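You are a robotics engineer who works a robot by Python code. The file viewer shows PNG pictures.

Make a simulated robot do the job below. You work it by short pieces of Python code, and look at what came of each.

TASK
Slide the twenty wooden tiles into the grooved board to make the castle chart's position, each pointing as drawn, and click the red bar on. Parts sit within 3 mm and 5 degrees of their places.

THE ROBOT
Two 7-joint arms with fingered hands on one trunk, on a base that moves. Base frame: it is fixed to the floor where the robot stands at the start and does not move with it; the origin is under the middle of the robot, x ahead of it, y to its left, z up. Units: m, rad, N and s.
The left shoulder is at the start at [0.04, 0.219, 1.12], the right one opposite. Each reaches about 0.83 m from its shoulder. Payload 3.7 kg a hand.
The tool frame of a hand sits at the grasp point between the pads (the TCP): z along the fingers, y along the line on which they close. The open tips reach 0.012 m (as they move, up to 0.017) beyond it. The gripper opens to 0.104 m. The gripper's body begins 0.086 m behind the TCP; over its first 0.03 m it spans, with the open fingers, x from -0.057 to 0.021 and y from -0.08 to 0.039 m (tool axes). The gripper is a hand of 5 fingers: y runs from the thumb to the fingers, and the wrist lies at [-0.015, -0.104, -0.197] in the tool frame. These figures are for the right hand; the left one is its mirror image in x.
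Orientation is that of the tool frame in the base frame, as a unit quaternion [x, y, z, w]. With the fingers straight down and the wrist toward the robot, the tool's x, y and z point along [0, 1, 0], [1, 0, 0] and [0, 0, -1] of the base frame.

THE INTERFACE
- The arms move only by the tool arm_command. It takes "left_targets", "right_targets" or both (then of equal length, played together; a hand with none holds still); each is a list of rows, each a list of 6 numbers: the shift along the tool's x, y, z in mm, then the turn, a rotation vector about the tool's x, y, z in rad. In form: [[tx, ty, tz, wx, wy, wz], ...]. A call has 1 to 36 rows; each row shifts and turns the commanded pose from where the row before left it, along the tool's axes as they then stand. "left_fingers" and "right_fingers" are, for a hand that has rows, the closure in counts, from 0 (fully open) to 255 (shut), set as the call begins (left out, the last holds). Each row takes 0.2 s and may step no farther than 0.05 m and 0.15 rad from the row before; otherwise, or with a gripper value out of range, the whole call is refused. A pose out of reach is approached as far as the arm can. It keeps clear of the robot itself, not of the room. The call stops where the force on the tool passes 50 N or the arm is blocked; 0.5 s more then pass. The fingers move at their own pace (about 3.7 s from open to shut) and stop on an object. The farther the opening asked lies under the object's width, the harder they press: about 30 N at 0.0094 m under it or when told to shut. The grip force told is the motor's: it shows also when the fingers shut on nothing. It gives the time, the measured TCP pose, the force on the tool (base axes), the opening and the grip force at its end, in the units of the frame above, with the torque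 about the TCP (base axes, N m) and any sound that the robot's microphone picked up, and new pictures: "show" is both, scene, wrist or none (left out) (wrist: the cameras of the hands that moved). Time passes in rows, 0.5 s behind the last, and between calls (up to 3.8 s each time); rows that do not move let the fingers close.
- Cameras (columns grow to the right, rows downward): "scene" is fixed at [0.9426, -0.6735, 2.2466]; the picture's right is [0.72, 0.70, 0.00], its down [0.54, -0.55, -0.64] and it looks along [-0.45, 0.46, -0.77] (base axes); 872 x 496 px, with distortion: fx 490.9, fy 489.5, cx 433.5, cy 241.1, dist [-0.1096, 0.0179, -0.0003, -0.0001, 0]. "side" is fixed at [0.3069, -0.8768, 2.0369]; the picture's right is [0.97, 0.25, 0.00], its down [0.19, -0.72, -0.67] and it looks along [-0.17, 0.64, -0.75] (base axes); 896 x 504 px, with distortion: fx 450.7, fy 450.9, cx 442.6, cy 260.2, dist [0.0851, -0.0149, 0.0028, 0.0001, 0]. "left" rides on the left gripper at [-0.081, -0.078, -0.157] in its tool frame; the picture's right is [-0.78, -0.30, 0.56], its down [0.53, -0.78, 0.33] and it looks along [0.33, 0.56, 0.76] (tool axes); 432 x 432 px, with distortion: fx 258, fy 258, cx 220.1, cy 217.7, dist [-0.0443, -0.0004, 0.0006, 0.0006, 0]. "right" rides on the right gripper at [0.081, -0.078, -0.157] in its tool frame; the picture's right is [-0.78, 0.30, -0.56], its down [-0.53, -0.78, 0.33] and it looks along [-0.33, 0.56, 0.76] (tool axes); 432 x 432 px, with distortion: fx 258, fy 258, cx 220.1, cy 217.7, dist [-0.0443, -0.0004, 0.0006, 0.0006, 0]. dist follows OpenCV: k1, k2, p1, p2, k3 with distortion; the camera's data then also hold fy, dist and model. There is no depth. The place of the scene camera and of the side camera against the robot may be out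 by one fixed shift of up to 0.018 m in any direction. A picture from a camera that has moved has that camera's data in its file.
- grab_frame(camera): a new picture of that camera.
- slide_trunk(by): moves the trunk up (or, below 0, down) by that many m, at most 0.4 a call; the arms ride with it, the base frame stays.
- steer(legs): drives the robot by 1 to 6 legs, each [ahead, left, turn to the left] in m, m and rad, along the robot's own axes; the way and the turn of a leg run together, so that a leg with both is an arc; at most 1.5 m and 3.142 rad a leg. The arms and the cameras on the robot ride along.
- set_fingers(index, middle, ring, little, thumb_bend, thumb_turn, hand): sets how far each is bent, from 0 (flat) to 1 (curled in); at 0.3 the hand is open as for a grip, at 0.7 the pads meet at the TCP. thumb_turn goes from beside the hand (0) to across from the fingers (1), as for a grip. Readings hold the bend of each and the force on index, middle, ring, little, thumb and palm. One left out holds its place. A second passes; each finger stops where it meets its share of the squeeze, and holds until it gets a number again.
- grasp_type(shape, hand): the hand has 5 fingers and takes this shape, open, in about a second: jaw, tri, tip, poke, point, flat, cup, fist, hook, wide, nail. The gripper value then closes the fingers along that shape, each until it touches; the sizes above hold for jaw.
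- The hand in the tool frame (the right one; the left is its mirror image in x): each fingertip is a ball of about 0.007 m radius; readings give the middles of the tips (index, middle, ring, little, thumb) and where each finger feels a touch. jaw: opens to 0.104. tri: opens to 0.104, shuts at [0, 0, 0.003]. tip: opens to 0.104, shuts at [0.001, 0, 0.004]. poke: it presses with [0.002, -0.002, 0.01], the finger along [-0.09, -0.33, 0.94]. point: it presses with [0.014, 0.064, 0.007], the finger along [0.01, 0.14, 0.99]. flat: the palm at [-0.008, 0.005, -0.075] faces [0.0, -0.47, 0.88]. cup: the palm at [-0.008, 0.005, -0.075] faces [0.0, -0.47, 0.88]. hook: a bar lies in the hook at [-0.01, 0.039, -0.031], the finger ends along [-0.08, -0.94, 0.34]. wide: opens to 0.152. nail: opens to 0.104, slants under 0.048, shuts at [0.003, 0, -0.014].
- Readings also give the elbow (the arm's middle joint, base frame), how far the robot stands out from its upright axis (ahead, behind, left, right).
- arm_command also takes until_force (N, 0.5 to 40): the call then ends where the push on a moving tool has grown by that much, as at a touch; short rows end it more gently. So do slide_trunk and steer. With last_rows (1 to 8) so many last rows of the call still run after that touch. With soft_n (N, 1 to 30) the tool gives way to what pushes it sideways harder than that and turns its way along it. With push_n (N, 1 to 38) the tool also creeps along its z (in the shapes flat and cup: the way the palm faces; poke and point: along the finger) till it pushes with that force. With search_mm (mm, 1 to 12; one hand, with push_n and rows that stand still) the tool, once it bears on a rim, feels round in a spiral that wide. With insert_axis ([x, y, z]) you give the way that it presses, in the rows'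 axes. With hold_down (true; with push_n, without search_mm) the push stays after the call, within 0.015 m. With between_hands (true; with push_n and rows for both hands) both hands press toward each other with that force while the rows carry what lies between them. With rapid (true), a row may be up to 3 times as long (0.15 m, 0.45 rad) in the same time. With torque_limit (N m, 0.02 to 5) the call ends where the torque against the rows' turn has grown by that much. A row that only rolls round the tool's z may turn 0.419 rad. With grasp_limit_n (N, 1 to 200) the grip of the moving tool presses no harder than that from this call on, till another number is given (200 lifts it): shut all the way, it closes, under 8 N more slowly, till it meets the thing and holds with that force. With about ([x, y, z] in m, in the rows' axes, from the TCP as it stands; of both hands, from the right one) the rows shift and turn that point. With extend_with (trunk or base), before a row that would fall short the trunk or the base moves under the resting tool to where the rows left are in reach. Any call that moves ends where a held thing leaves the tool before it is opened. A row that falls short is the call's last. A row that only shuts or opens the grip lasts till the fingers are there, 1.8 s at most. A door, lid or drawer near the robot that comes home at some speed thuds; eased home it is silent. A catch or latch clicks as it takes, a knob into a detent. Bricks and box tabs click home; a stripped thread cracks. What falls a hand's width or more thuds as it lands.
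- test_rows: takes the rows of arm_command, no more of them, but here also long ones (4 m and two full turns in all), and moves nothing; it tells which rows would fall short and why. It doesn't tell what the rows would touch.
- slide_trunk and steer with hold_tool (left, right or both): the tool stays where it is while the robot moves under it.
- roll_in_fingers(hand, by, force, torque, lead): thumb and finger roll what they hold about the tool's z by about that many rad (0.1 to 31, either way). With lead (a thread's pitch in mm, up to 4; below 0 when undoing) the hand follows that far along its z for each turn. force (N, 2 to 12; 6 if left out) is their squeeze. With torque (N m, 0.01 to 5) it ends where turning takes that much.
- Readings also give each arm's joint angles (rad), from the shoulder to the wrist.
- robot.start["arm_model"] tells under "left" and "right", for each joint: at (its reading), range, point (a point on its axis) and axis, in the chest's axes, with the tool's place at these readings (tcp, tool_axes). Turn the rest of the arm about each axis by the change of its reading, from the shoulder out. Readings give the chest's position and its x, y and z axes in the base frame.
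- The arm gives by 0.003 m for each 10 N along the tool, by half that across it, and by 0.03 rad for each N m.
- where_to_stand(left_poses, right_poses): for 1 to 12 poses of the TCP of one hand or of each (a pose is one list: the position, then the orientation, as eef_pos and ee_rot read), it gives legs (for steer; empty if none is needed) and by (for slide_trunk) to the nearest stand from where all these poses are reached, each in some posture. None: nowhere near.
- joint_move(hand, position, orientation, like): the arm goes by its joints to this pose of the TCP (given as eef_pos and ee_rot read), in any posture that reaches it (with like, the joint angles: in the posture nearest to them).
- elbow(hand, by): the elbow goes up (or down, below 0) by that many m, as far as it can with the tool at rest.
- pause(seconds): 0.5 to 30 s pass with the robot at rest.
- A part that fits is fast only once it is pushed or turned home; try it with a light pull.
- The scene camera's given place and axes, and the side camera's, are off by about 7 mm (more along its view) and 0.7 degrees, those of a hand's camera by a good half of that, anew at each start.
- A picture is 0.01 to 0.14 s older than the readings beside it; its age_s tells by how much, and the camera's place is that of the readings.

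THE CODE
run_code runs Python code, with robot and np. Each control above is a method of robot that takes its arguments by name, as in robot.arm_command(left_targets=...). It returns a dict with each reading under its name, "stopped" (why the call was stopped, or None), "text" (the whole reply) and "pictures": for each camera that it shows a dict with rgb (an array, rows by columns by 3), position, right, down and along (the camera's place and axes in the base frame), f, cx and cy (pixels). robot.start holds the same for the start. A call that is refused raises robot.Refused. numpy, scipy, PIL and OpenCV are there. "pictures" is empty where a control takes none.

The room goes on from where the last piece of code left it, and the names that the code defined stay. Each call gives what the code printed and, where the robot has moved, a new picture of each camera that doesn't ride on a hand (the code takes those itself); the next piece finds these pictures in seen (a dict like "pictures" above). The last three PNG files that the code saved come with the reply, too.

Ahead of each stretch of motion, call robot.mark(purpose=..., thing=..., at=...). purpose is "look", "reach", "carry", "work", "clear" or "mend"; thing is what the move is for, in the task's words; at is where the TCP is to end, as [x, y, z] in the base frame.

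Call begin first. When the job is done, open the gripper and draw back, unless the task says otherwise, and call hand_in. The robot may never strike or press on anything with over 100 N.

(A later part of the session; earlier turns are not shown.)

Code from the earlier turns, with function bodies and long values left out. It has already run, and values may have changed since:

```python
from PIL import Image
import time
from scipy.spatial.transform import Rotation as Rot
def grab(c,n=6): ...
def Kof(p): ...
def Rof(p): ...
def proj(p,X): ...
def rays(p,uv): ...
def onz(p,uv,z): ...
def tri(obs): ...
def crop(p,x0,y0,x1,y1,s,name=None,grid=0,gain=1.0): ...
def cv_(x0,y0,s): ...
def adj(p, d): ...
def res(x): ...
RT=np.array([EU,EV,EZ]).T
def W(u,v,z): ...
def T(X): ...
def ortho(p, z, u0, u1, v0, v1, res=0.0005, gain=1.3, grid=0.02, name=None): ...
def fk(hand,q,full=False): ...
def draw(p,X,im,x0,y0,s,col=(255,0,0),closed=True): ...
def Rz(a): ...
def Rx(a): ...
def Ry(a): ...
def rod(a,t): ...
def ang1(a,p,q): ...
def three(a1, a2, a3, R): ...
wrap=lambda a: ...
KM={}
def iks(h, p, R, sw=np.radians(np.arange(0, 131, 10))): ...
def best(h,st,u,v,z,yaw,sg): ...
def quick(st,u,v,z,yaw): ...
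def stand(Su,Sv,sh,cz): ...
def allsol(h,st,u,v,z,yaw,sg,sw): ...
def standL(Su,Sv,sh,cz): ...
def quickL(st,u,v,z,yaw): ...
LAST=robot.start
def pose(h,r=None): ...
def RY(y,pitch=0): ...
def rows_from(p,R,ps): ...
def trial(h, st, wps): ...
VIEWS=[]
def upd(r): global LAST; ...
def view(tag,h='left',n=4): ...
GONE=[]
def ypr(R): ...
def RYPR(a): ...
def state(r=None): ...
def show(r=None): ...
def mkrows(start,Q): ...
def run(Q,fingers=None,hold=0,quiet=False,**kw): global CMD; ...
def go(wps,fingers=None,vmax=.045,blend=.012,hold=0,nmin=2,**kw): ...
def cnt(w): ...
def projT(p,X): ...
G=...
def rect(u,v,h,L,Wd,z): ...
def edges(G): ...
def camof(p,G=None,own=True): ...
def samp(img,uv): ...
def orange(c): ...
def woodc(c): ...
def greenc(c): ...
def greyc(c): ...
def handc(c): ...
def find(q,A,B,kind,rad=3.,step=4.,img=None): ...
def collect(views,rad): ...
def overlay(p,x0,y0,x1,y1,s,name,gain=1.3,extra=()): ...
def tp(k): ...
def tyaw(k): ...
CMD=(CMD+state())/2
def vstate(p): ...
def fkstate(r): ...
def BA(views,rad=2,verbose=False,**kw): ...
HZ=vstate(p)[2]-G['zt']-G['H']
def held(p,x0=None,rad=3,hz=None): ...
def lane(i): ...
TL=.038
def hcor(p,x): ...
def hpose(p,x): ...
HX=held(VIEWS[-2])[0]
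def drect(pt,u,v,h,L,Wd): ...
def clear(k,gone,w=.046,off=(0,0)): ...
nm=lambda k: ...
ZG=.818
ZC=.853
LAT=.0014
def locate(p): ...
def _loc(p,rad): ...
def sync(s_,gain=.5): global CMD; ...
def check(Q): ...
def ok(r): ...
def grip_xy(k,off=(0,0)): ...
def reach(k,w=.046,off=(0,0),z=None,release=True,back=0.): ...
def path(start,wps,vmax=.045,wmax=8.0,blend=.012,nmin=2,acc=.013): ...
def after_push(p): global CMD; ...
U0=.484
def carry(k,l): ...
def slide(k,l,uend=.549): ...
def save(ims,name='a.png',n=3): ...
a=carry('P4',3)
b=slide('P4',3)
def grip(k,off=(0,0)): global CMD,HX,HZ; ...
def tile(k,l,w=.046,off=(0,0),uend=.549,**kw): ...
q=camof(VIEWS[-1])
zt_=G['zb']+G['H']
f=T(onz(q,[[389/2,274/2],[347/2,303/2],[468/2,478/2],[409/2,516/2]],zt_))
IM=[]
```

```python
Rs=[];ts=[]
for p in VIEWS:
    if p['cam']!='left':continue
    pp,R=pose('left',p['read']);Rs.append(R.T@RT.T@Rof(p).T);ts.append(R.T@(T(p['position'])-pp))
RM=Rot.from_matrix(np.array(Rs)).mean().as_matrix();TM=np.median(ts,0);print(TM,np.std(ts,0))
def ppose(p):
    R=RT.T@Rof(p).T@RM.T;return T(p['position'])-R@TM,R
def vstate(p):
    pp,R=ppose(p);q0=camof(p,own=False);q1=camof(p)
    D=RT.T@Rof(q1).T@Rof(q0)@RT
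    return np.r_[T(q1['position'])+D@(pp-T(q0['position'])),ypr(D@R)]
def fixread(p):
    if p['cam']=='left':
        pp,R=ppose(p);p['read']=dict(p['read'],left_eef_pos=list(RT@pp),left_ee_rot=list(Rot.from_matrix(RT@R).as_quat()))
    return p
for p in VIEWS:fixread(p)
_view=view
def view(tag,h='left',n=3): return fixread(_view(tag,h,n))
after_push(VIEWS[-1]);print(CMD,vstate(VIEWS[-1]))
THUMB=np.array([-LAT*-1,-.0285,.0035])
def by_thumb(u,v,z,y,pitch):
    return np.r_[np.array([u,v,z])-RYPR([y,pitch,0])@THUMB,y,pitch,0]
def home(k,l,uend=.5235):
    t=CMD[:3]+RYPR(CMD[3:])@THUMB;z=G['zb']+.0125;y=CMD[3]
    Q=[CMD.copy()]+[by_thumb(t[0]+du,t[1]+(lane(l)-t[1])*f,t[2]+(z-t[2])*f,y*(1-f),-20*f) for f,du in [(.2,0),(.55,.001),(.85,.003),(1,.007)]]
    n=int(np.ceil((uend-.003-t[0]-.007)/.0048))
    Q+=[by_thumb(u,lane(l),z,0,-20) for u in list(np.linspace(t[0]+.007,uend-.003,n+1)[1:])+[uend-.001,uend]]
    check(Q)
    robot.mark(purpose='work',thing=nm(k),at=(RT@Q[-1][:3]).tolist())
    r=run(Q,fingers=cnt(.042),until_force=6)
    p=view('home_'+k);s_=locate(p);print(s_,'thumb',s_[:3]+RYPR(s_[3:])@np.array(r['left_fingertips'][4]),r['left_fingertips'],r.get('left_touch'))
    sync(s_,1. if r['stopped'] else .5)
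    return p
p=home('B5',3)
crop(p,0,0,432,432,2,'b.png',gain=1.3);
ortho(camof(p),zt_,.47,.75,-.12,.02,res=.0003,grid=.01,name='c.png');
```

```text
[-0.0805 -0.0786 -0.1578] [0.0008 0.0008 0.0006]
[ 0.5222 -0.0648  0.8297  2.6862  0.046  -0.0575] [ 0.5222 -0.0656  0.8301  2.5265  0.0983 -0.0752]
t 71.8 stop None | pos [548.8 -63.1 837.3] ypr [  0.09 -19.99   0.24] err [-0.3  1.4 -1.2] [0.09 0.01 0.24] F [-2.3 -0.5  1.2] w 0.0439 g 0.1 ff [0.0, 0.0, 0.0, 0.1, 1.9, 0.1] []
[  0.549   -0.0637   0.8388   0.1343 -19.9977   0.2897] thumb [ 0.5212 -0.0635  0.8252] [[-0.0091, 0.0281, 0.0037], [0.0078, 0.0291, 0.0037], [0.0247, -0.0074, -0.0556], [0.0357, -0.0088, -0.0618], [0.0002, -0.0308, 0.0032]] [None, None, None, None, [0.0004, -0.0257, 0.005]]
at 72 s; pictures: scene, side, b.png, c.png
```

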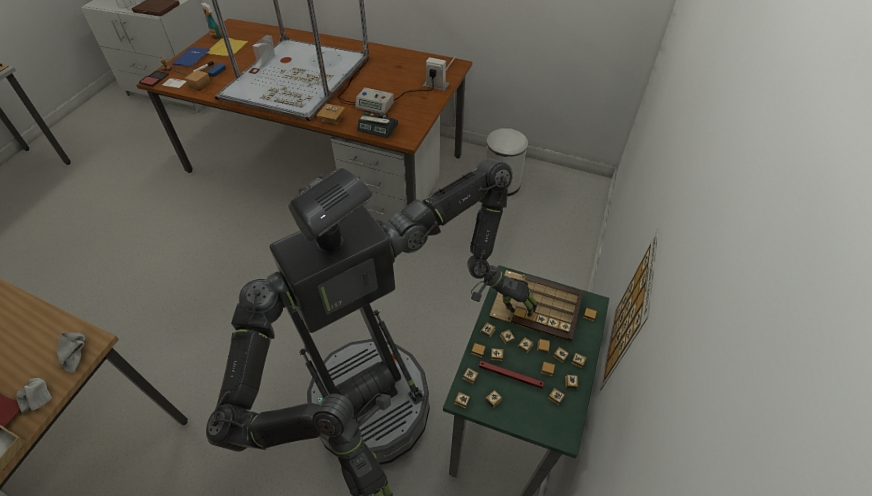

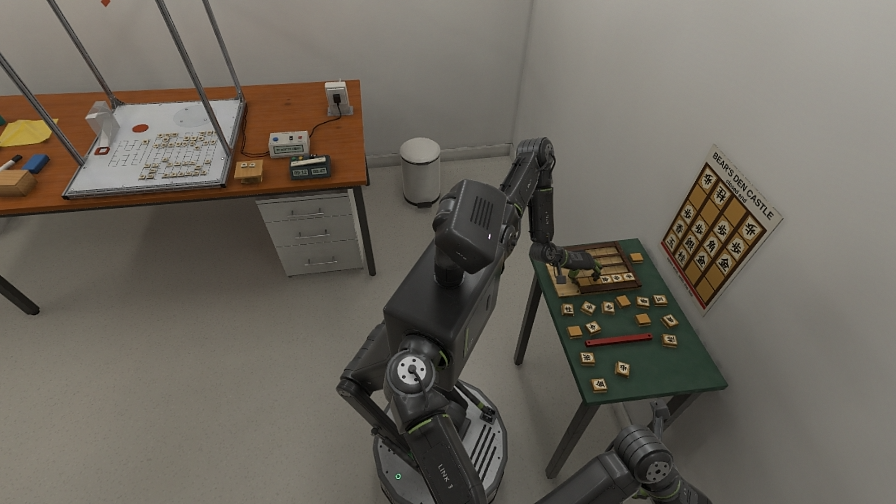

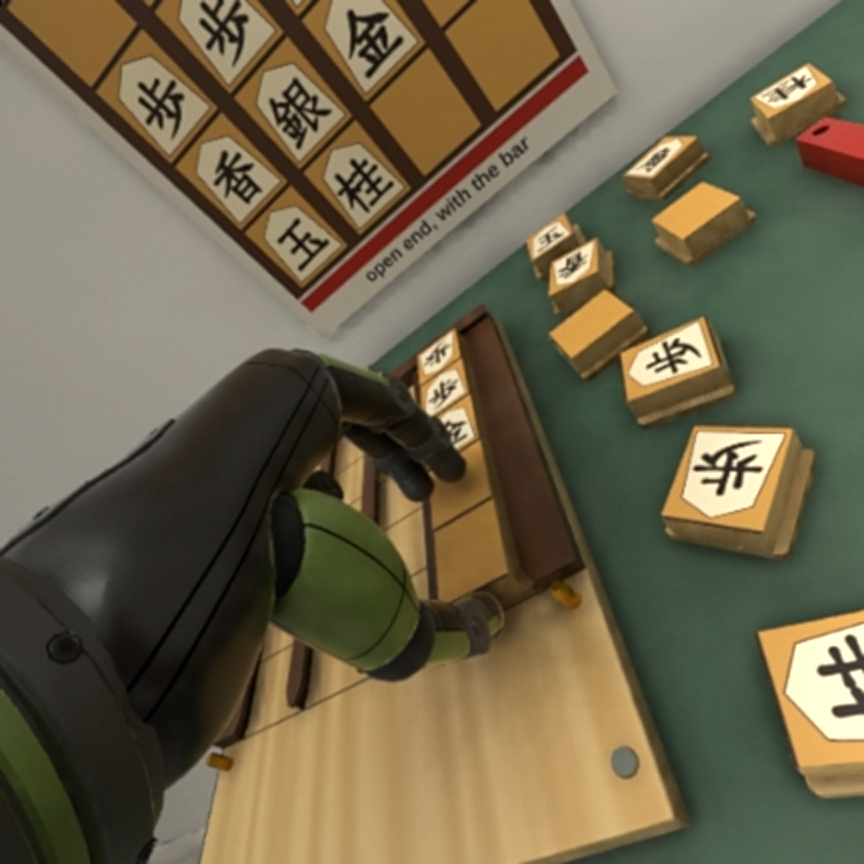

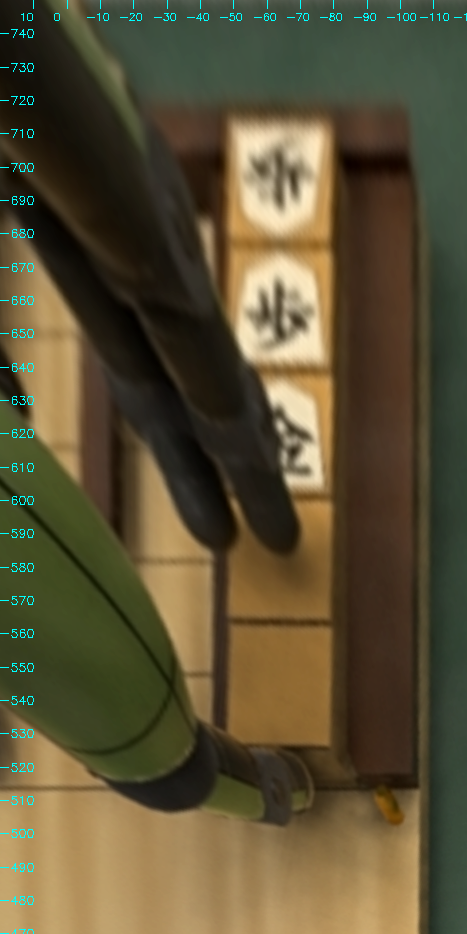

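```python
t0=time.time();BA([v for v in VIEWS if not v['tag'].startswith(('in_','grip_'))],2,True,sp=.0007);print(time.time()-t0)
ZC=.858
def reach(k,w=.046,off=(0,0),z=None,release=True,back=0.):
    c=grip_xy(k,off);y=tyaw(k);z=z or ZG
    up=CMD.copy();up[2]=ZC;up[0]-=back;up[4:]=0
    Q=list(path(CMD,[up,[*c,ZC-.006,y],[*c,z+.016 if z<.83 else z,y]],blend=.007))
    if z<.83: Q=Q[:-1]+[np.array([*c,z+d,y,0,0]) for d in (.014,.006,.0015,0)]
    if release: Q=[CMD.copy()]+Q
    check(Q)
    robot.mark(purpose='reach',thing=nm(k),at=W(*c,ZG).tolist())
    ok(run(Q,fingers=cnt(w)))
    p=view('at_'+k,n=3);s_=locate(p)
    d=Rz(-np.radians(y))[:2,:2]@(s_[:2]-c);print(' off ahead,left',np.round(d*1000,1),'z',round(s_[2],4),p['n'],round(p['mad'],2),'q',LAST['left_joint angles'])
    return p
GONE+=[('railR',3),('railL',4)]
IM=[]
tile('B3',2,release=False,back=.003);tile('P3',2)
```

```text
start left 358 mad 0.1 [ 1.6 -0.   0.6 -0.8 -0.6  0. ]
start right 245 mad 0.19 [ 0.4 -0.   1.1  0.3 -0.1 -0.3]
up left 338 mad 0.12 [ 0.5 -1.6  0.9 -0.7  0.3 -0. ]
up right 212 mad 0.2 [-0.8 -0.1 -0.8 -0.2  0.1  0.1]
stand left 316 mad 0.12 [-0.4 -0.8 -0.5  0.   0.8  0.6]
hover_P5 left 316 mad 0.09 [-2.  -1.6  0.3  0.5  0.8  1.6]
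low_P5 left 310 mad 0.09 [ 1.3  0.4 -1.2  0.4 -0.3 -0.2]
at_P5 left 292 mad 0.09 [ 0.2 -0.5  0.4 -0.7 -0.2  0.5]
grip2_P5 left 306 mad 0.09 [ 0.9  0.8  0.4  0.1 -0.1  0.1]
pre_P5 left 337 mad 0.09 [-1.2  1.3  0.2  0.4 -0.2 -0.5]
down_P5 left 343 mad 0.08 [-0.4  0.6 -1.5  0.1  0.6 -0.2]
at_P4 left 274 mad 0.1 [-1.  -0.5  0.2  1.2  0.6 -0.8]
pre_P4 left 306 mad 0.09 [ 0.8  0.7 -1.3  0.6 -0.8 -0.8]
at_G2 left 48 mad 0.06 [ 0.9  0.8  0.4 -0.  -0.6  0.7]
pre_G2 left 308 mad 0.07 [ 0.1  1.6 -0.4  1.   0.2 -0.4]
at_B4 left 73 mad 0.1 [-0.2 -1.7  0.3 -0.4  0.  -0.4]
pre_B4 left 300 mad 0.09 [ 1.   0.9  1.  -0.9 -0.5  0.9]
at_B5 left 70 mad 0.08 [-0.8  0.1 -1.2  0.2 -0.2 -0.5]
pre_B5 left 291 mad 0.08 [ 0.1  0.2 -0.1  0.6 -0.6 -1.1]
home_B5 left 258 mad 0.11 [-1.1 -0.9  0.8 -1.8  0.6  0.2]
H=17.2(0.1) Wt=31.2(0.0) zb=813.1(0.2) zr=820.8(0.2) zbar=817.2(0.1) bu=527.8(7.1) bv=1.1(0.7) bth=-1.9(1.0) hw=102.0(0.1) ap=77.0(7.1) pitch=43.0(0.1) rw=9.9(0.2) tu0=415.5(0.7) tu1=825.7(0.7) tv0=-453.9(0.6) tv1=125.5(0.7) tth=-0.8(1.0) ru=577.4(0.7) rv=-281.2(0.6) rth=-5.1(1.2) rl=204.3(0.6) rwid=16.0(0.1) left0=1.1(0.7) left1=-2.3(0.7) left2=-5.0(0.9) left3=-1.6(0.5) left4=-2.2(0.6) left5=-6.9(0.5) right0=-3.7(1.7) right1=-0.7(1.8) right2=2.9(1.6) right3=3.3(0.9) right4=-0.6(0.8) right5=-4.5(0.8)
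1.562997579574585
== B3 2
t 75.8 stop None | pos [ 681.8 -221.3  818.3] ypr [ 1.11 -0.03  0.16] err [0.  0.7 0.3] [-0.01 -0.03  0.16] F [-0.1  0.1  0.5] w 0.0462 g 0.0 ff [0.0, 0.0, 0.1, 0.0, 0.0, 0.1] []
 off ahead,left [-0.1  0.6] z 0.8181 163 0.13 q [0.361, 1.056, -0.513, 1.74, 0.503, -1.248, 1.136]
t 77.1 stop None | pos [ 681.9 -221.   818.6] ypr [ 1.21 -0.03  0.16] err [0.1 1.  0.6] [ 0.09 -0.03  0.16] F [ 1.1 -0.3  0.5] w 0.034 g 7.7 ff [4.2, 3.3, 0.0, 0.0, 7.6, 0.1] []
 held [ 0.4 -1.3  1.3] 0.29 (array([16,  4, 20, 17]), 0.13) [[-0.009, 0.0177, 0.0037], [0.0095, 0.0183, 0.0043], None, None, [-0.0008, -0.0196, 0.0026]]
t 80.4 stop None | pos [485.2 -19.9 830.8] ypr [-0.22 -0.22 -0.13] err [ 1.2  0.9 -3.8] [ 0.17 -0.22 -0.13] F [ 0.7  0.  -1.3] w 0.0336 g 8.4 ff [4.0, 3.4, 0.0, 0.1, 7.4, 0.1] []
 tile off lane 0.8 mm, over floor 0.4 mm, yaw 0.12 244 0.09 q [0.276, 2.03, -1.443, 2.321, -0.216, -0.675, 2.365]
t 83.6 stop None | pos [550.4 -20.6 830.2] ypr [-0.54 -0.06 -0.1 ] err [ 1.2  1.  -4.4] [ 0.09 -0.06 -0.1 ] F [-0.9 -1.4  1.2] w 0.0336 g 7.5 ff [4.2, 3.0, 0.0, 0.0, 7.8, 0.1] []
 tile [ 0.5489 -0.0199  0.8285 -0.3466] -0.0203581216492719
== P3 2
t 87.7 stop None | pos [ 517.4 -230.5  817.1] ypr [14.41  0.21 -0.1 ] err [ 0.1  0.1 -0.9] [ 0.11  0.21 -0.1 ] F [-0.4  0.3  0.4] w 0.0454 g 0.0 ff [0.1, 0.1, 0.1, 0.0, 0.0, 0.1] []
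 off ahead,left [ 0.4 -0.5] z 0.8186 305 0.19 q [0.216, 1.094, -0.679, 2.278, 0.311, -1.707, 1.747]
t 89.0 stop None | pos [ 517.5 -230.4  817.3] ypr [14.57  0.15  0.05] err [ 0.2  0.2 -0.7] [0.27 0.15 0.05] F [ 0.3 -0.4  0. ] w 0.0335 g 7.9 ff [4.3, 3.3, 0.0, 0.1, 7.5, 0.0] []
 held [ 2.2 -1.2  1.4] -0.55 (array([16,  4, 20, 17]), 0.16) [[-0.0081, 0.0184, 0.0045], [0.0091, 0.018, 0.004], None, None, [0.0002, -0.019, 0.0028]]
t 92.1 stop None | pos [484.3 -22.6 833.3] ypr [ 0.54 -0.25  0.03] err [ 0.3 -0.  -1.4] [ 0.1  -0.25  0.03] F [-0.3 -0.5 -0.4] w 0.033 g 7.8 ff [3.8, 3.6, 0.0, 0.1, 7.4, 0.0] []
 tile off lane 0.8 mm, over floor 1.6 mm, yaw -0.00 240 0.11 q [0.152, 2.039, -1.351, 2.334, -0.236, -0.707, 2.44]
t 95.2 stop None | pos [551.2 -22.5 828.9] ypr [ 0.54 -0.25  0.03] err [ 1.4  0.9 -4.7] [ 0.21 -0.25  0.03] F [-0.7 -0.6  0.7] w 0.033 g 8.4 ff [3.8, 3.7, 0.0, 0.0, 7.7, 0.0] []
 tile [ 0.5495 -0.0204  0.8282 -0.0064] -0.0203581216492719
at 95 s; pictures: scene, side, b.png, a.png
```

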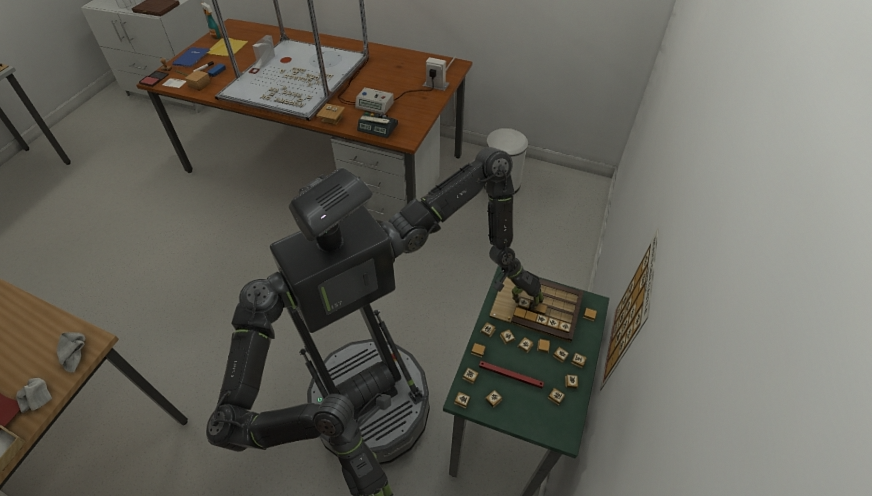

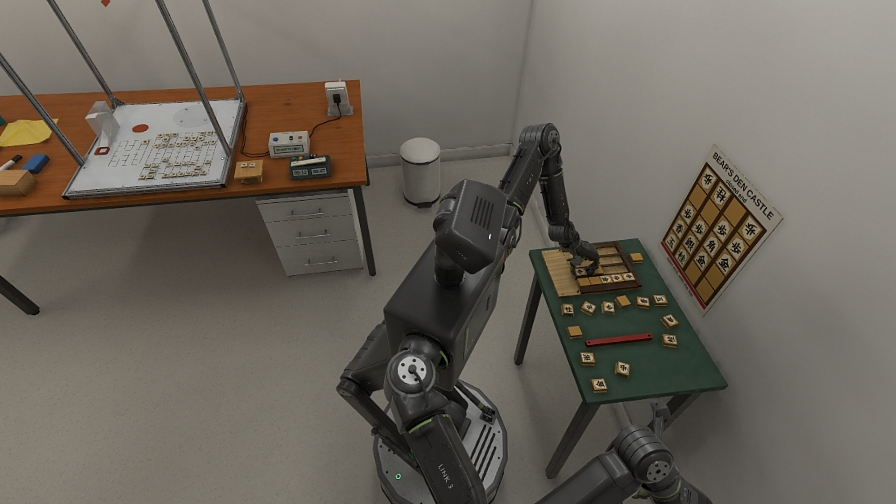

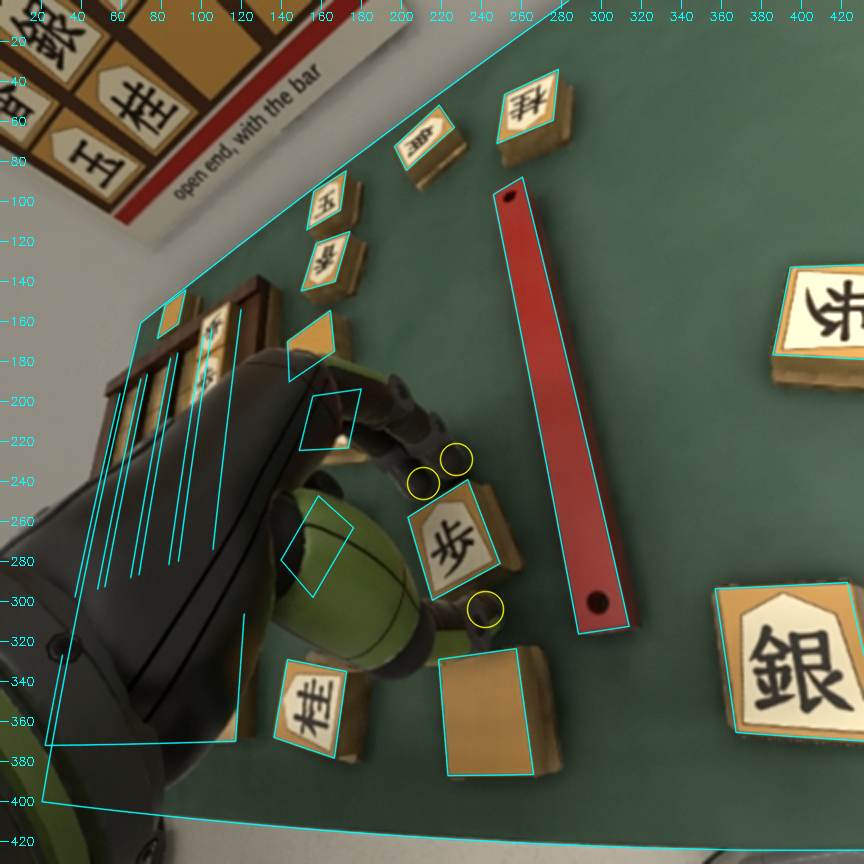

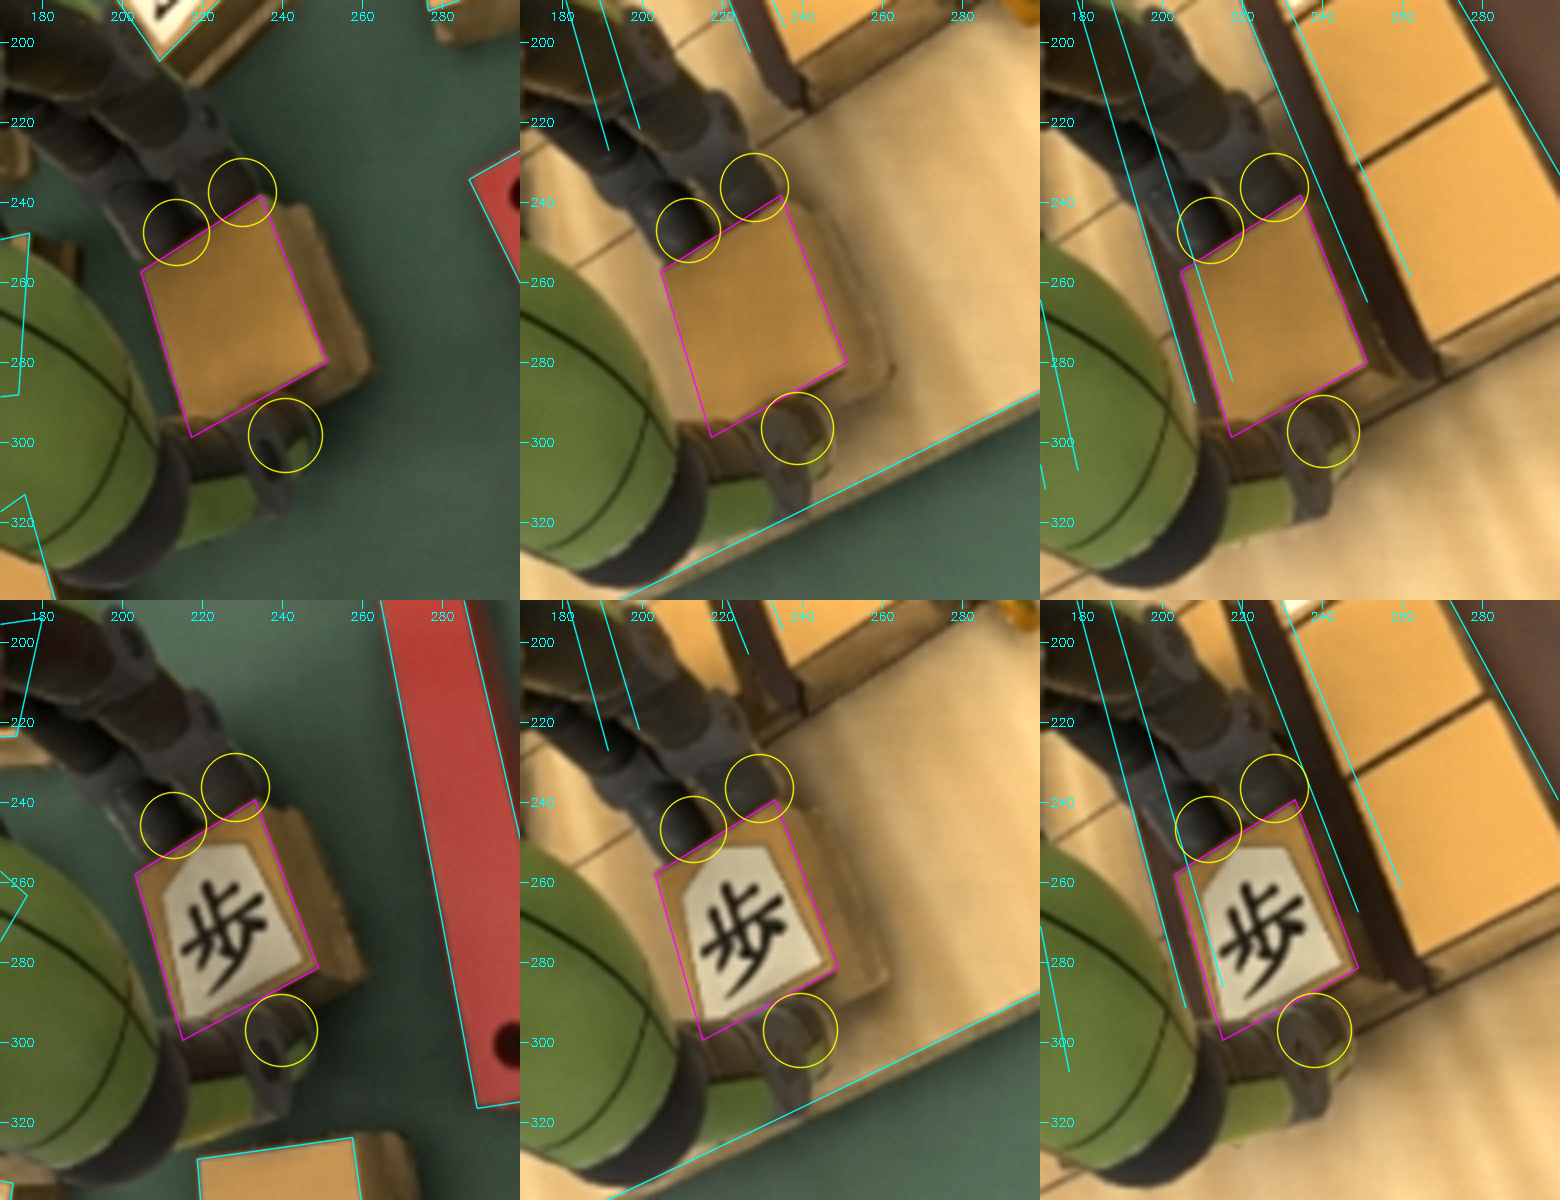

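```python
IM=[]
tile('A',2)
BA([v for v in VIEWS if not v['tag'].startswith(('in_','grip_'))],2,False,sp=.0007)
print({k:round(G[k]*1000,1) for k in ['left3','left4','left5','bv','zb']})
```

```text
== A 2
t 101.7 stop None | pos [ 759.6 -239.9  818.6] ypr [-76.35  -0.22  -0.07] err [-0.2 -0.9  0.6] [ 0.01 -0.22 -0.07] F [ 0.1 -0.3 -0.7] w 0.0457 g 0.0 ff [0.0, 0.1, 0.0, 0.0, 0.1, 0.1] []
 off ahead,left [ 0.5 -1.4] z 0.8185 203 0.16 q [0.841, 0.822, -0.482, 0.742, 1.482, -1.225, -1.166]
t 102.8 stop None | pos [ 762.3 -238.6  818.8] ypr [-76.35  -0.11  -0.04] err [ 1.5 -0.3  1.1] [ 0.03 -0.11 -0.04] F [-0.5 -0.4  0.9] w 0.0338 g 7.9 ff [3.0, 3.1, 0.1, 0.0, 6.1, 0.0] []
 held [ 0.6 -1.3  1.6] 0.26 (array([16,  4, 21, 17]), 0.13) [[-0.0094, 0.0185, 0.0041], [0.0096, 0.0194, 0.004], None, None, [0.0, -0.019, 0.0027]]
t 107.0 stop None | pos [484.3 -19.8 834.5] ypr [-0.95  0.13  0.19] err [ 0.3  1.2 -0.4] [-0.58  0.13  0.19] F [ 0.9 -0.2  0.1] w 0.0341 g 7.9 ff [3.8, 3.9, 0.1, 0.1, 7.5, 0.1] []
 tile off lane 0.1 mm, over floor 2.0 mm, yaw -0.63 240 0.1 q [0.876, 2.051, -1.833, 2.325, 0.072, -0.651, 1.871]
t 110.0 stop None | pos [551.2 -21.4 831.2] ypr [-0.13  0.03 -0.16] err [ 1.1 -0.3 -2.2] [-0.28  0.03 -0.16] F [-0.5  0.   2.3] w 0.0334 g 8.2 ff [3.7, 4.7, 0.0, 0.1, 8.6, 0.0] []
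 tile [ 0.5486 -0.0207  0.8286  0.128 ] -0.0203581216492719
{'left3': -2.1, 'left4': -2.1, 'left5': -6.8, 'bv': 1.3, 'zb': 813.1}
at 110 s; pictures: scene, side, b.png, a.png
```

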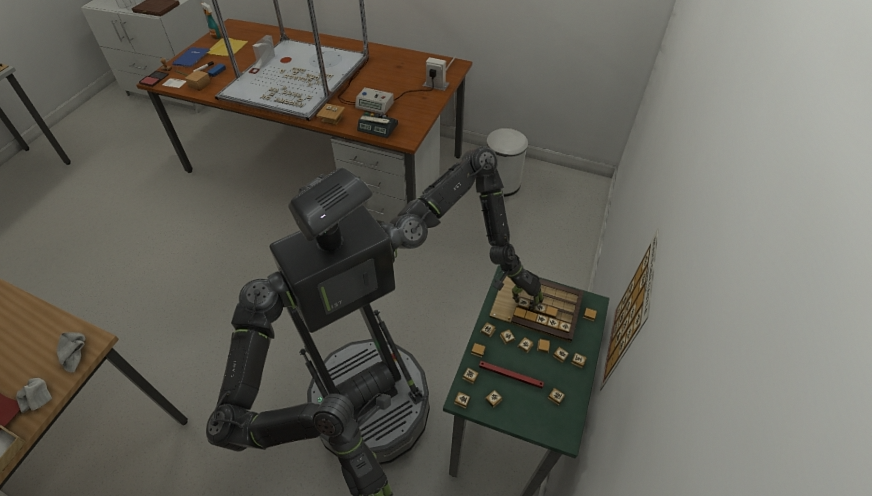

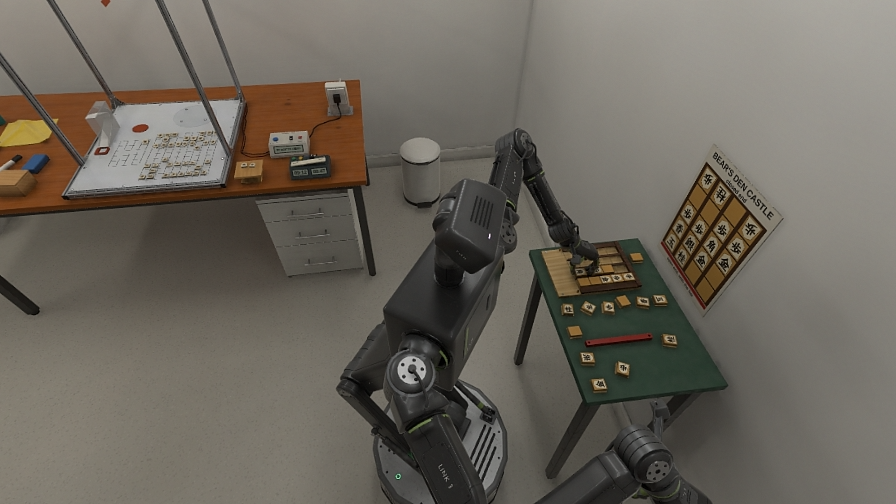

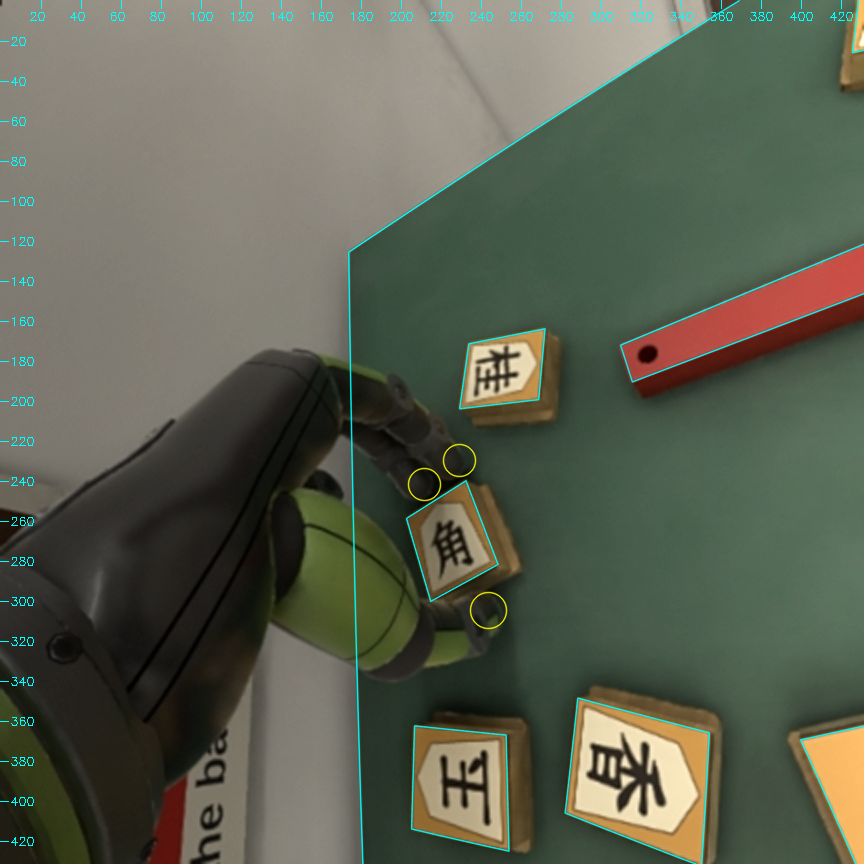

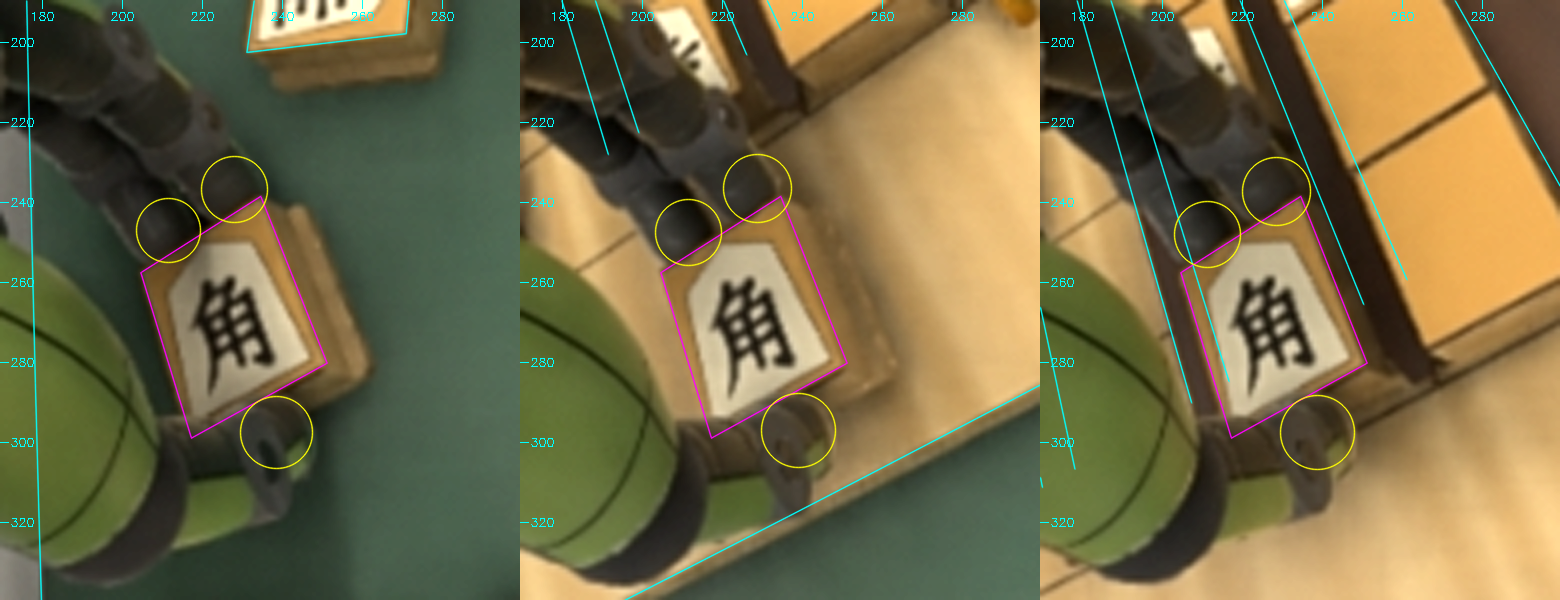

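```python
k='G1';c=grip_xy(k);y=tyaw(k)
up=CMD.copy();up[2]=ZC
Q=path(CMD,[up,[*c,ZC-.006,y],[*c,ZG+.016,y]],blend=.007);print(len(Q)+4)
mid=(up+np.r_[c,ZC,y,0,0])/2
check([up,mid,np.r_[c,ZC,y,0,0],np.r_[c,ZG,y,0,0],np.r_[c,ZC,y,0,0],mid-[.03,0,0,0,0,0],np.r_[U0,lane(2),ZC,0,0,0]])
IM=[]
tile('G1',2,w=.05)
```

```text
34
== G1 2
t 118.7 stop None | pos [ 464.2 -411.1  816.5] ypr [176.82   0.03  -0.16] err [ 2.  -0.9 -1.5] [ 0.18  0.03 -0.16] F [ 0.4  0.  -0.1] w 0.0504 g 0.1 ff [0.0, 0.1, 0.1, 0.0, 0.1, 0.0] []
 off ahead,left [ 0.4 -1. ] z 0.8169 126 0.11 q [1.045, 0.597, -1.243, 1.358, 1.763, -1.689, -1.857]
t 120.5 stop None | pos [ 461.4 -411.6  818.3] ypr [176.25   0.04   0.25] err [-1.1 -0.5 -0.3] [-0.06  0.04  0.25] F [ 0.3  0.2 -0.7] w 0.0334 g 8.4 ff [3.7, 3.3, 0.1, 0.1, 7.0, 0.1] []
 held [ 0.7 -1.5  0.3] -0.55 (array([16,  4, 11, 17]), 0.3) [[-0.0092, 0.0186, 0.004], [0.0078, 0.0179, 0.0041], None, None, [-0.0001, -0.0199, 0.0029]]
t 127.2 stop None | pos [485.3 -21.9 834.2] ypr [ 0.29 -0.22  0.28] err [ 1.3 -1.1  0.5] [-0.15 -0.22  0.28] F [-1.  -0.5  0.1] w 0.0332 g 8.4 ff [3.8, 3.2, 0.0, 0.1, 6.9, 0.0] []
 tile off lane -1.4 mm, over floor 3.9 mm, yaw -0.20 234 0.1 q [1.511, 2.204, -2.176, 2.334, 0.387, -0.773, 1.306]
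t 130.3 stop None | pos [552.3 -20.3 830.1] ypr [ 0.29 -0.22  0.28] err [ 3.1 -0.9 -0.2] [-0.25 -0.22  0.28] F [-1.1  0.3  1.2] w 0.0333 g 7.8 ff [3.8, 4.4, 0.1, 0.0, 7.3, 0.0] []
 tile [ 0.5494 -0.0204  0.8286 -0.2311] -0.020165717970068595
at 130 s; pictures: scene, side, b.png, a.png
```

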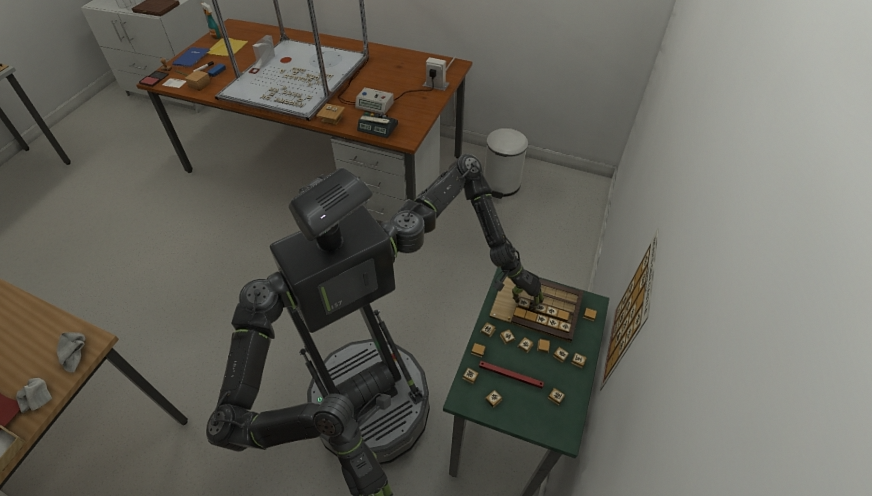

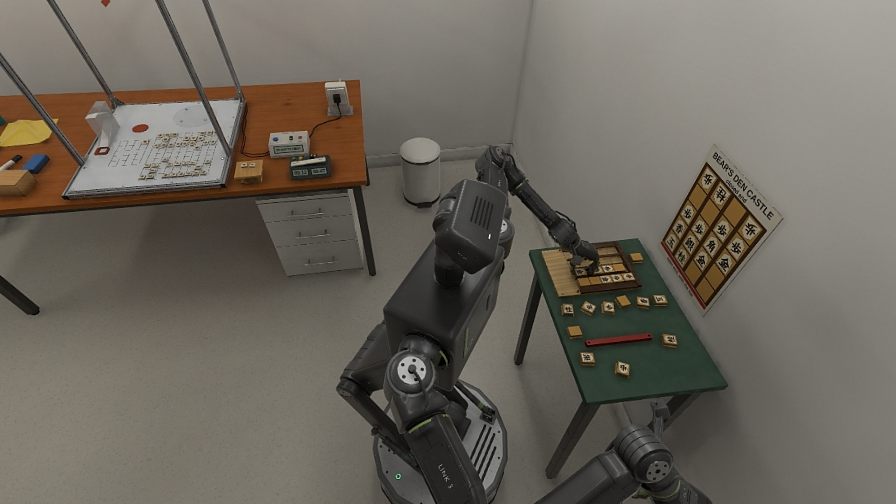

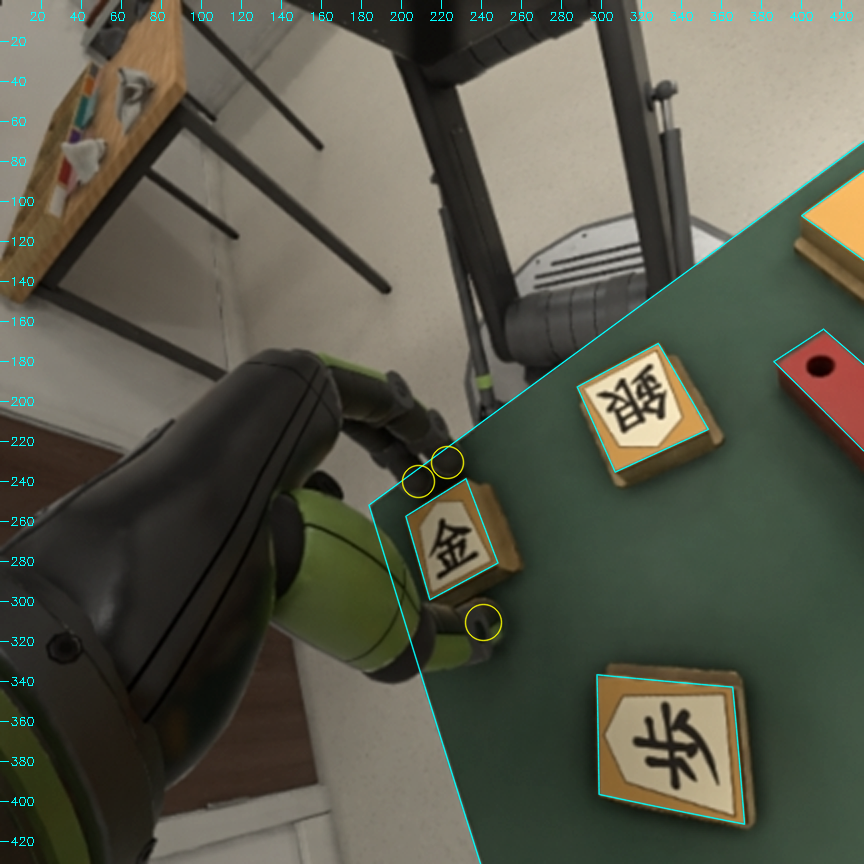

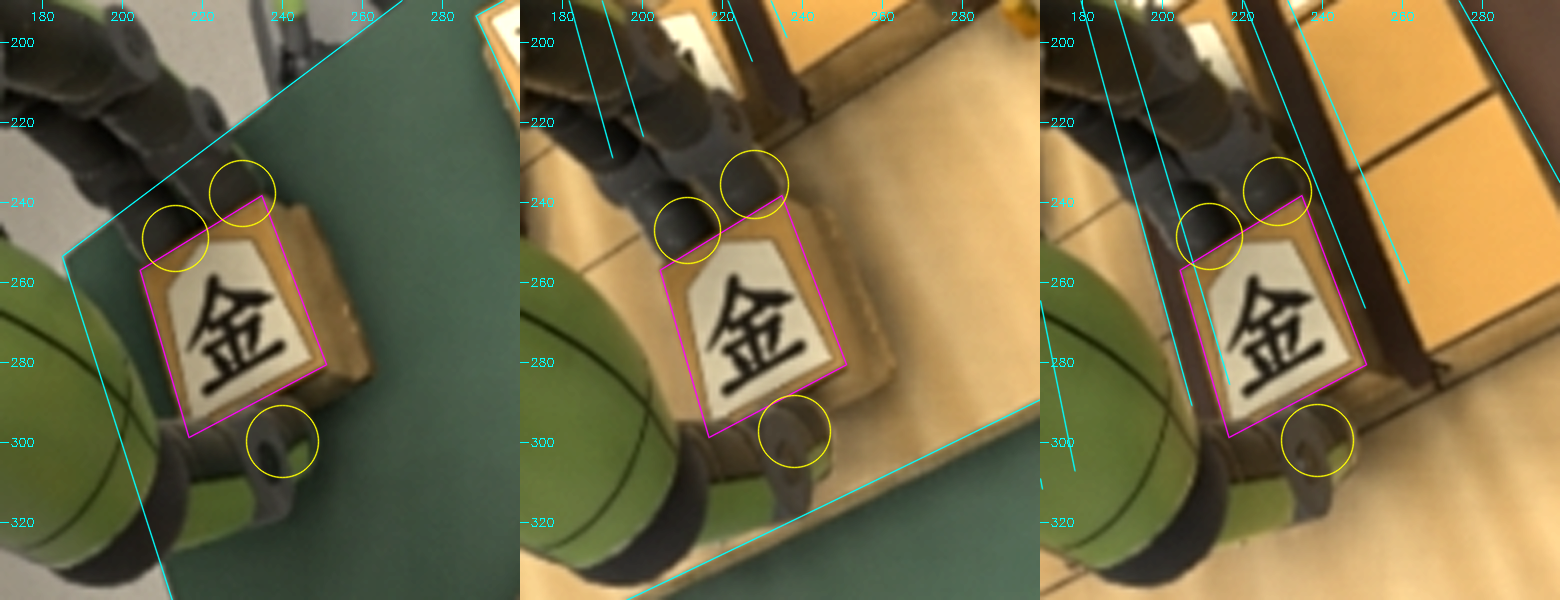

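```python
def wdist(Q):
    A=np.array(LAST['chest axes']).T;S=T(np.array(LAST['chest position'])+A@KM['left']['pt'][1])
    return np.array([np.linalg.norm(q[:3]+RYPR(q[3:])@KM['left']['w']-S) for q in Q])
def reach(k,w=.046,off=(0,0),z=None,release=True,back=0.,via=None):
    c=grip_xy(k,off);y=tyaw(k);z=z or ZG
    up=CMD.copy();up[2]=ZC;up[0]-=back;up[4:]=0
    Q=list(path(CMD,[up]+(via or [[*c,ZC-.006,y]])+[[*c,z+.016 if z<.83 else z,y]],blend=.007))
    if z<.83: Q=Q[:-1]+[np.array([*c,z+d,y,0,0]) for d in (.014,.006,.0015,0)]
    if release: Q=[CMD.copy()]+Q
    print(' wrist min',wdist(Q).min().round(3))
    if wdist(Q).min()<.238: raise RuntimeError('near')
    check(Q)
    robot.mark(purpose='reach',thing=nm(k),at=W(*c,ZG).tolist())
    ok(run(Q,fingers=cnt(w)))
    p=view('at_'+k,n=3);s_=locate(p)
    d=Rz(-np.radians(y))[:2,:2]@(s_[:2]-c);print(' off ahead,left',np.round(d*1000,1),'z',round(s_[2],4),p['n'],round(p['mad'],2),'q',LAST['left_joint angles'])
    return p
def carry(k,l,via=None):
    up=CMD.copy();up[2]=ZC;up[4:]=0
    v=lane(l)-HX[0];y=np.degrees(G['bth']-HX[3]);z=G['zb']+G['H']+HX[2]+.003
    Q=path(CMD,(via or [up])+[[U0-.001,v,ZC-.002,y],[U0,v,z,y]],blend=.007)
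    print(' wrist min',wdist(Q).min().round(3))
    if wdist(Q).min()<.238: raise RuntimeError('near')
    check(Q)
    robot.mark(purpose='carry',thing=nm(k),at=W(U0,v,z).tolist())
    ok(run(Q))
    p=view('pre_'+k,n=3);s_=locate(p);t=hpose(p,HX)
    print(' tile off lane %.1f mm, over floor %.1f mm, yaw %.2f'%((t[1]-lane(l))*1000,(t[2]-G['zb']-G['H'])*1000,t[3]),p['n'],round(p['mad'],2),'q',LAST['left_joint angles'])
    if not(.028<LAST['left_width']<.039): raise RuntimeError('grip')
    return overlay(p,170,190,300,340,4,None,gain=1.6,extra=[hcor(p,HX)])
def tile(k,l,w=.046,off=(0,0),uend=.549,cvia=None,**kw):
    print('==',k,l)
    p=reach(k,w,off,**kw);overlay(p,0,0,432,432,2,'b.png')
    IM.append(grip(k,off));save(IM);IM.append(carry(k,l,cvia));save(IM);IM.append(slide(k,l,uend));save(IM)
def refit():
    BA([v for v in VIEWS if not v['tag'].startswith(('in_','grip_'))],2,False,sp=.0007)
    print({k:round(G[k]*1000,1) for k in ['left3','left4','left5','bv','zb']},'apron edge',round(G['bu']-G['ap'],4))
refit()
c=grip_xy('B2');IM=[]
tile('B2',2,uend=.521,via=[[.505,-.17,.852,0],[c[0]+.008,c[1]+.004,.841,0]],cvia=[[c[0]+.003,c[1],.835,0],[c[0]+.025,c[1]+.015,.848,0],[.50,-.14,.854,0]])
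p=home('B2',2,.5245)
ortho(camof(p),zt_,.47,.75,-.12,.06,res=.0003,grid=.01,name='b.png');
```

```text
{'left3': -1.7, 'left4': -2.4, 'left5': -7.2, 'bv': 0.7, 'zb': 813.2} apron edge 0.4508
== B2 2
 wrist min 0.234
Traceback (most recent call last):
  File "code33", line 40, in <module>
    tile('B2',2,uend=.521,via=[[.505,-.17,.852,0],[c[0]+.008,c[1]+.004,.841,0]],cvia=[[c[0]+.003,c[1],.835,0],[c[0]+.025,c[1]+.015,.848,0],[.50,-.14,.854,0]])
    ~~~~^^^^^^^^^^^^^^^^^^^^^^^^^^^^^^^^^^^^^^^^^^^^^^^^^^^^^^^^^^^^^^^^^^^^^^^^^^^^^^^^^^^^^^^^^^^^^^^^^^^^^^^^^^^^^^^^^^^^^^^^^^^^^^^^^^^^^^^^^^^^^^^^^^^^^^
  File "code33", line 33, in tile
    p=reach(k,w,off,**kw);overlay(p,0,0,432,432,2,'b.png')
  File "code33", line 11, in reach
    if wdist(Q).min()<.238: raise RuntimeError('near')
                            ^^^^^^^^^^^^^^^^^^^^^^^^^^
RuntimeError: near
at 130 s; pictures: none, as the robot has not moved
```

```python
robot.mark(purpose='clear',thing=nm('G1'),at=(RT@(CMD[:3]+[0,0,.035])).tolist())
ok(run([],fingers=cnt(.046),hold=1))
r=upd(robot.slide_trunk(by=.035));CMD[2]+=.035;show()
p=view('lift');s_=locate(p);print(s_,r['chest position']);sync(s_,.7)
IM=[]
tile('B2',2,uend=.521,release=False,via=[[.49,-.19,.853,0],[c[0]+.004,c[1]+.002,.845,0]],cvia=[[c[0]+.002,c[1],.838,0],[c[0]+.02,c[1]+.015,.852,0],[.495,-.14,.856,0]])
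p=home('B2',2,.5245)
ortho(camof(p),zt_,.47,.75,-.12,.06,res=.0003,grid=.01,name='b.png');
```

```text
t 132.3 stop None | pos [550.6 -22.1 829.7] ypr [ 0.29 -0.22  0.28] err [ 0.6 -1.9  1.2] [-0.14 -0.13  0.16] F [-0.4 -0.  -0.2] w 0.0459 g 0.2 ff [0.0, 0.1, 0.0, 0.0, 0.0, 0.0] []
t 133.4 stop None | pos [551.5 -21.4 863.7] ypr [ 0.29 -0.22  0.28] err [ 1.4 -1.1  0.2] [-0.14 -0.13  0.16] F [ 0.3 -0.5  0.1] w 0.0459 g 0.0 ff [0.1, 0.1, 0.1, 0.0, 0.0, 0.1] []
[ 0.5513 -0.0219  0.8633  0.3395 -0.1603  0.2955] [0.1443, -0.2659, 1.211]
== B2 2
 wrist min 0.251
t 136.3 stop None | pos [ 456.  -238.6  818.9] ypr [ 0.03 -0.1   0.06] err [-0.5 -1.7  0.9] [ 0.26 -0.1   0.06] F [-1.1 -0.3  0.2] w 0.0459 g 0.1 ff [0.1, 0.0, 0.0, 0.1, 0.0, 0.1] []
 off ahead,left [ 0.1 -1.3] z 0.8185 211 0.09 q [1.251, 1.169, -2.154, 2.374, 0.216, -1.47, 2.217]
t 137.4 stop None | pos [ 455.  -235.5  819.5] ypr [ 0.03 -0.06 -0.1 ] err [-1.5  0.2  1.8] [ 0.42 -0.06 -0.1 ] F [-1.2  0.3 -1. ] w 0.0351 g 7.6 ff [3.4, 2.5, 0.1, 0.0, 5.9, 0.0] []
 held [ 1.6 -1.2  2.1] -0.31 (array([16,  4, 20, 17]), 0.13) [[-0.0081, 0.018, 0.0046], [0.009, 0.0178, 0.0042], None, None, [0.0003, -0.0197, 0.0027]]
 wrist min 0.253
t 140.1 stop None | pos [485.3 -24.2 836.2] ypr [-0.06 -0.06 -0.1 ] err [ 1.3 -1.9  0.6] [-0.28 -0.06 -0.1 ] F [ 0.4 -0.2 -0.4] w 0.035 g 8.3 ff [3.7, 3.2, 0.1, 0.0, 6.8, 0.0] []
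 tile off lane -2.2 mm, over floor 3.0 mm, yaw -0.31 231 0.09 q [1.293, 2.025, -2.197, 2.26, 0.091, -0.702, 1.719]
t 142.1 stop None | pos [522.5 -22.6 830.6] ypr [-0.06  0.    0.  ] err [ 1.6 -2.4 -2.5] [-0.49  0.    0.  ] F [-0.7  1.2  2.5] w 0.035 g 8.3 ff [3.8, 3.8, 0.0, 0.0, 7.8, 0.0] []
 tile [ 0.5211 -0.0207  0.8274 -0.2588] -0.020758811299077952
t 145.7 stop None | pos [550.9 -23.7 837.3] ypr [  0.18 -19.64  -0.29] err [ 0.9 -1.5 -1.4] [ 0.18  0.36 -0.29] F [-2.9  0.7  0.1] w 0.0436 g 0.0 ff [0.0, 0.0, 0.1, 0.0, 2.8, 0.0] []
[  0.5502  -0.0235   0.8383   0.2411 -19.5567  -0.2562] thumb [ 0.5214 -0.0236  0.8252] [[-0.0087, 0.027, 0.0043], [0.0092, 0.0276, 0.0035], [0.0255, -0.007, -0.0551], [0.0375, -0.0074, -0.0625], [0.0001, -0.0315, 0.0027]] [None, None, None, None, [-0.0005, -0.0259, 0.0056]]
at 146 s; pictures: scene, side, a.png, b.png
```

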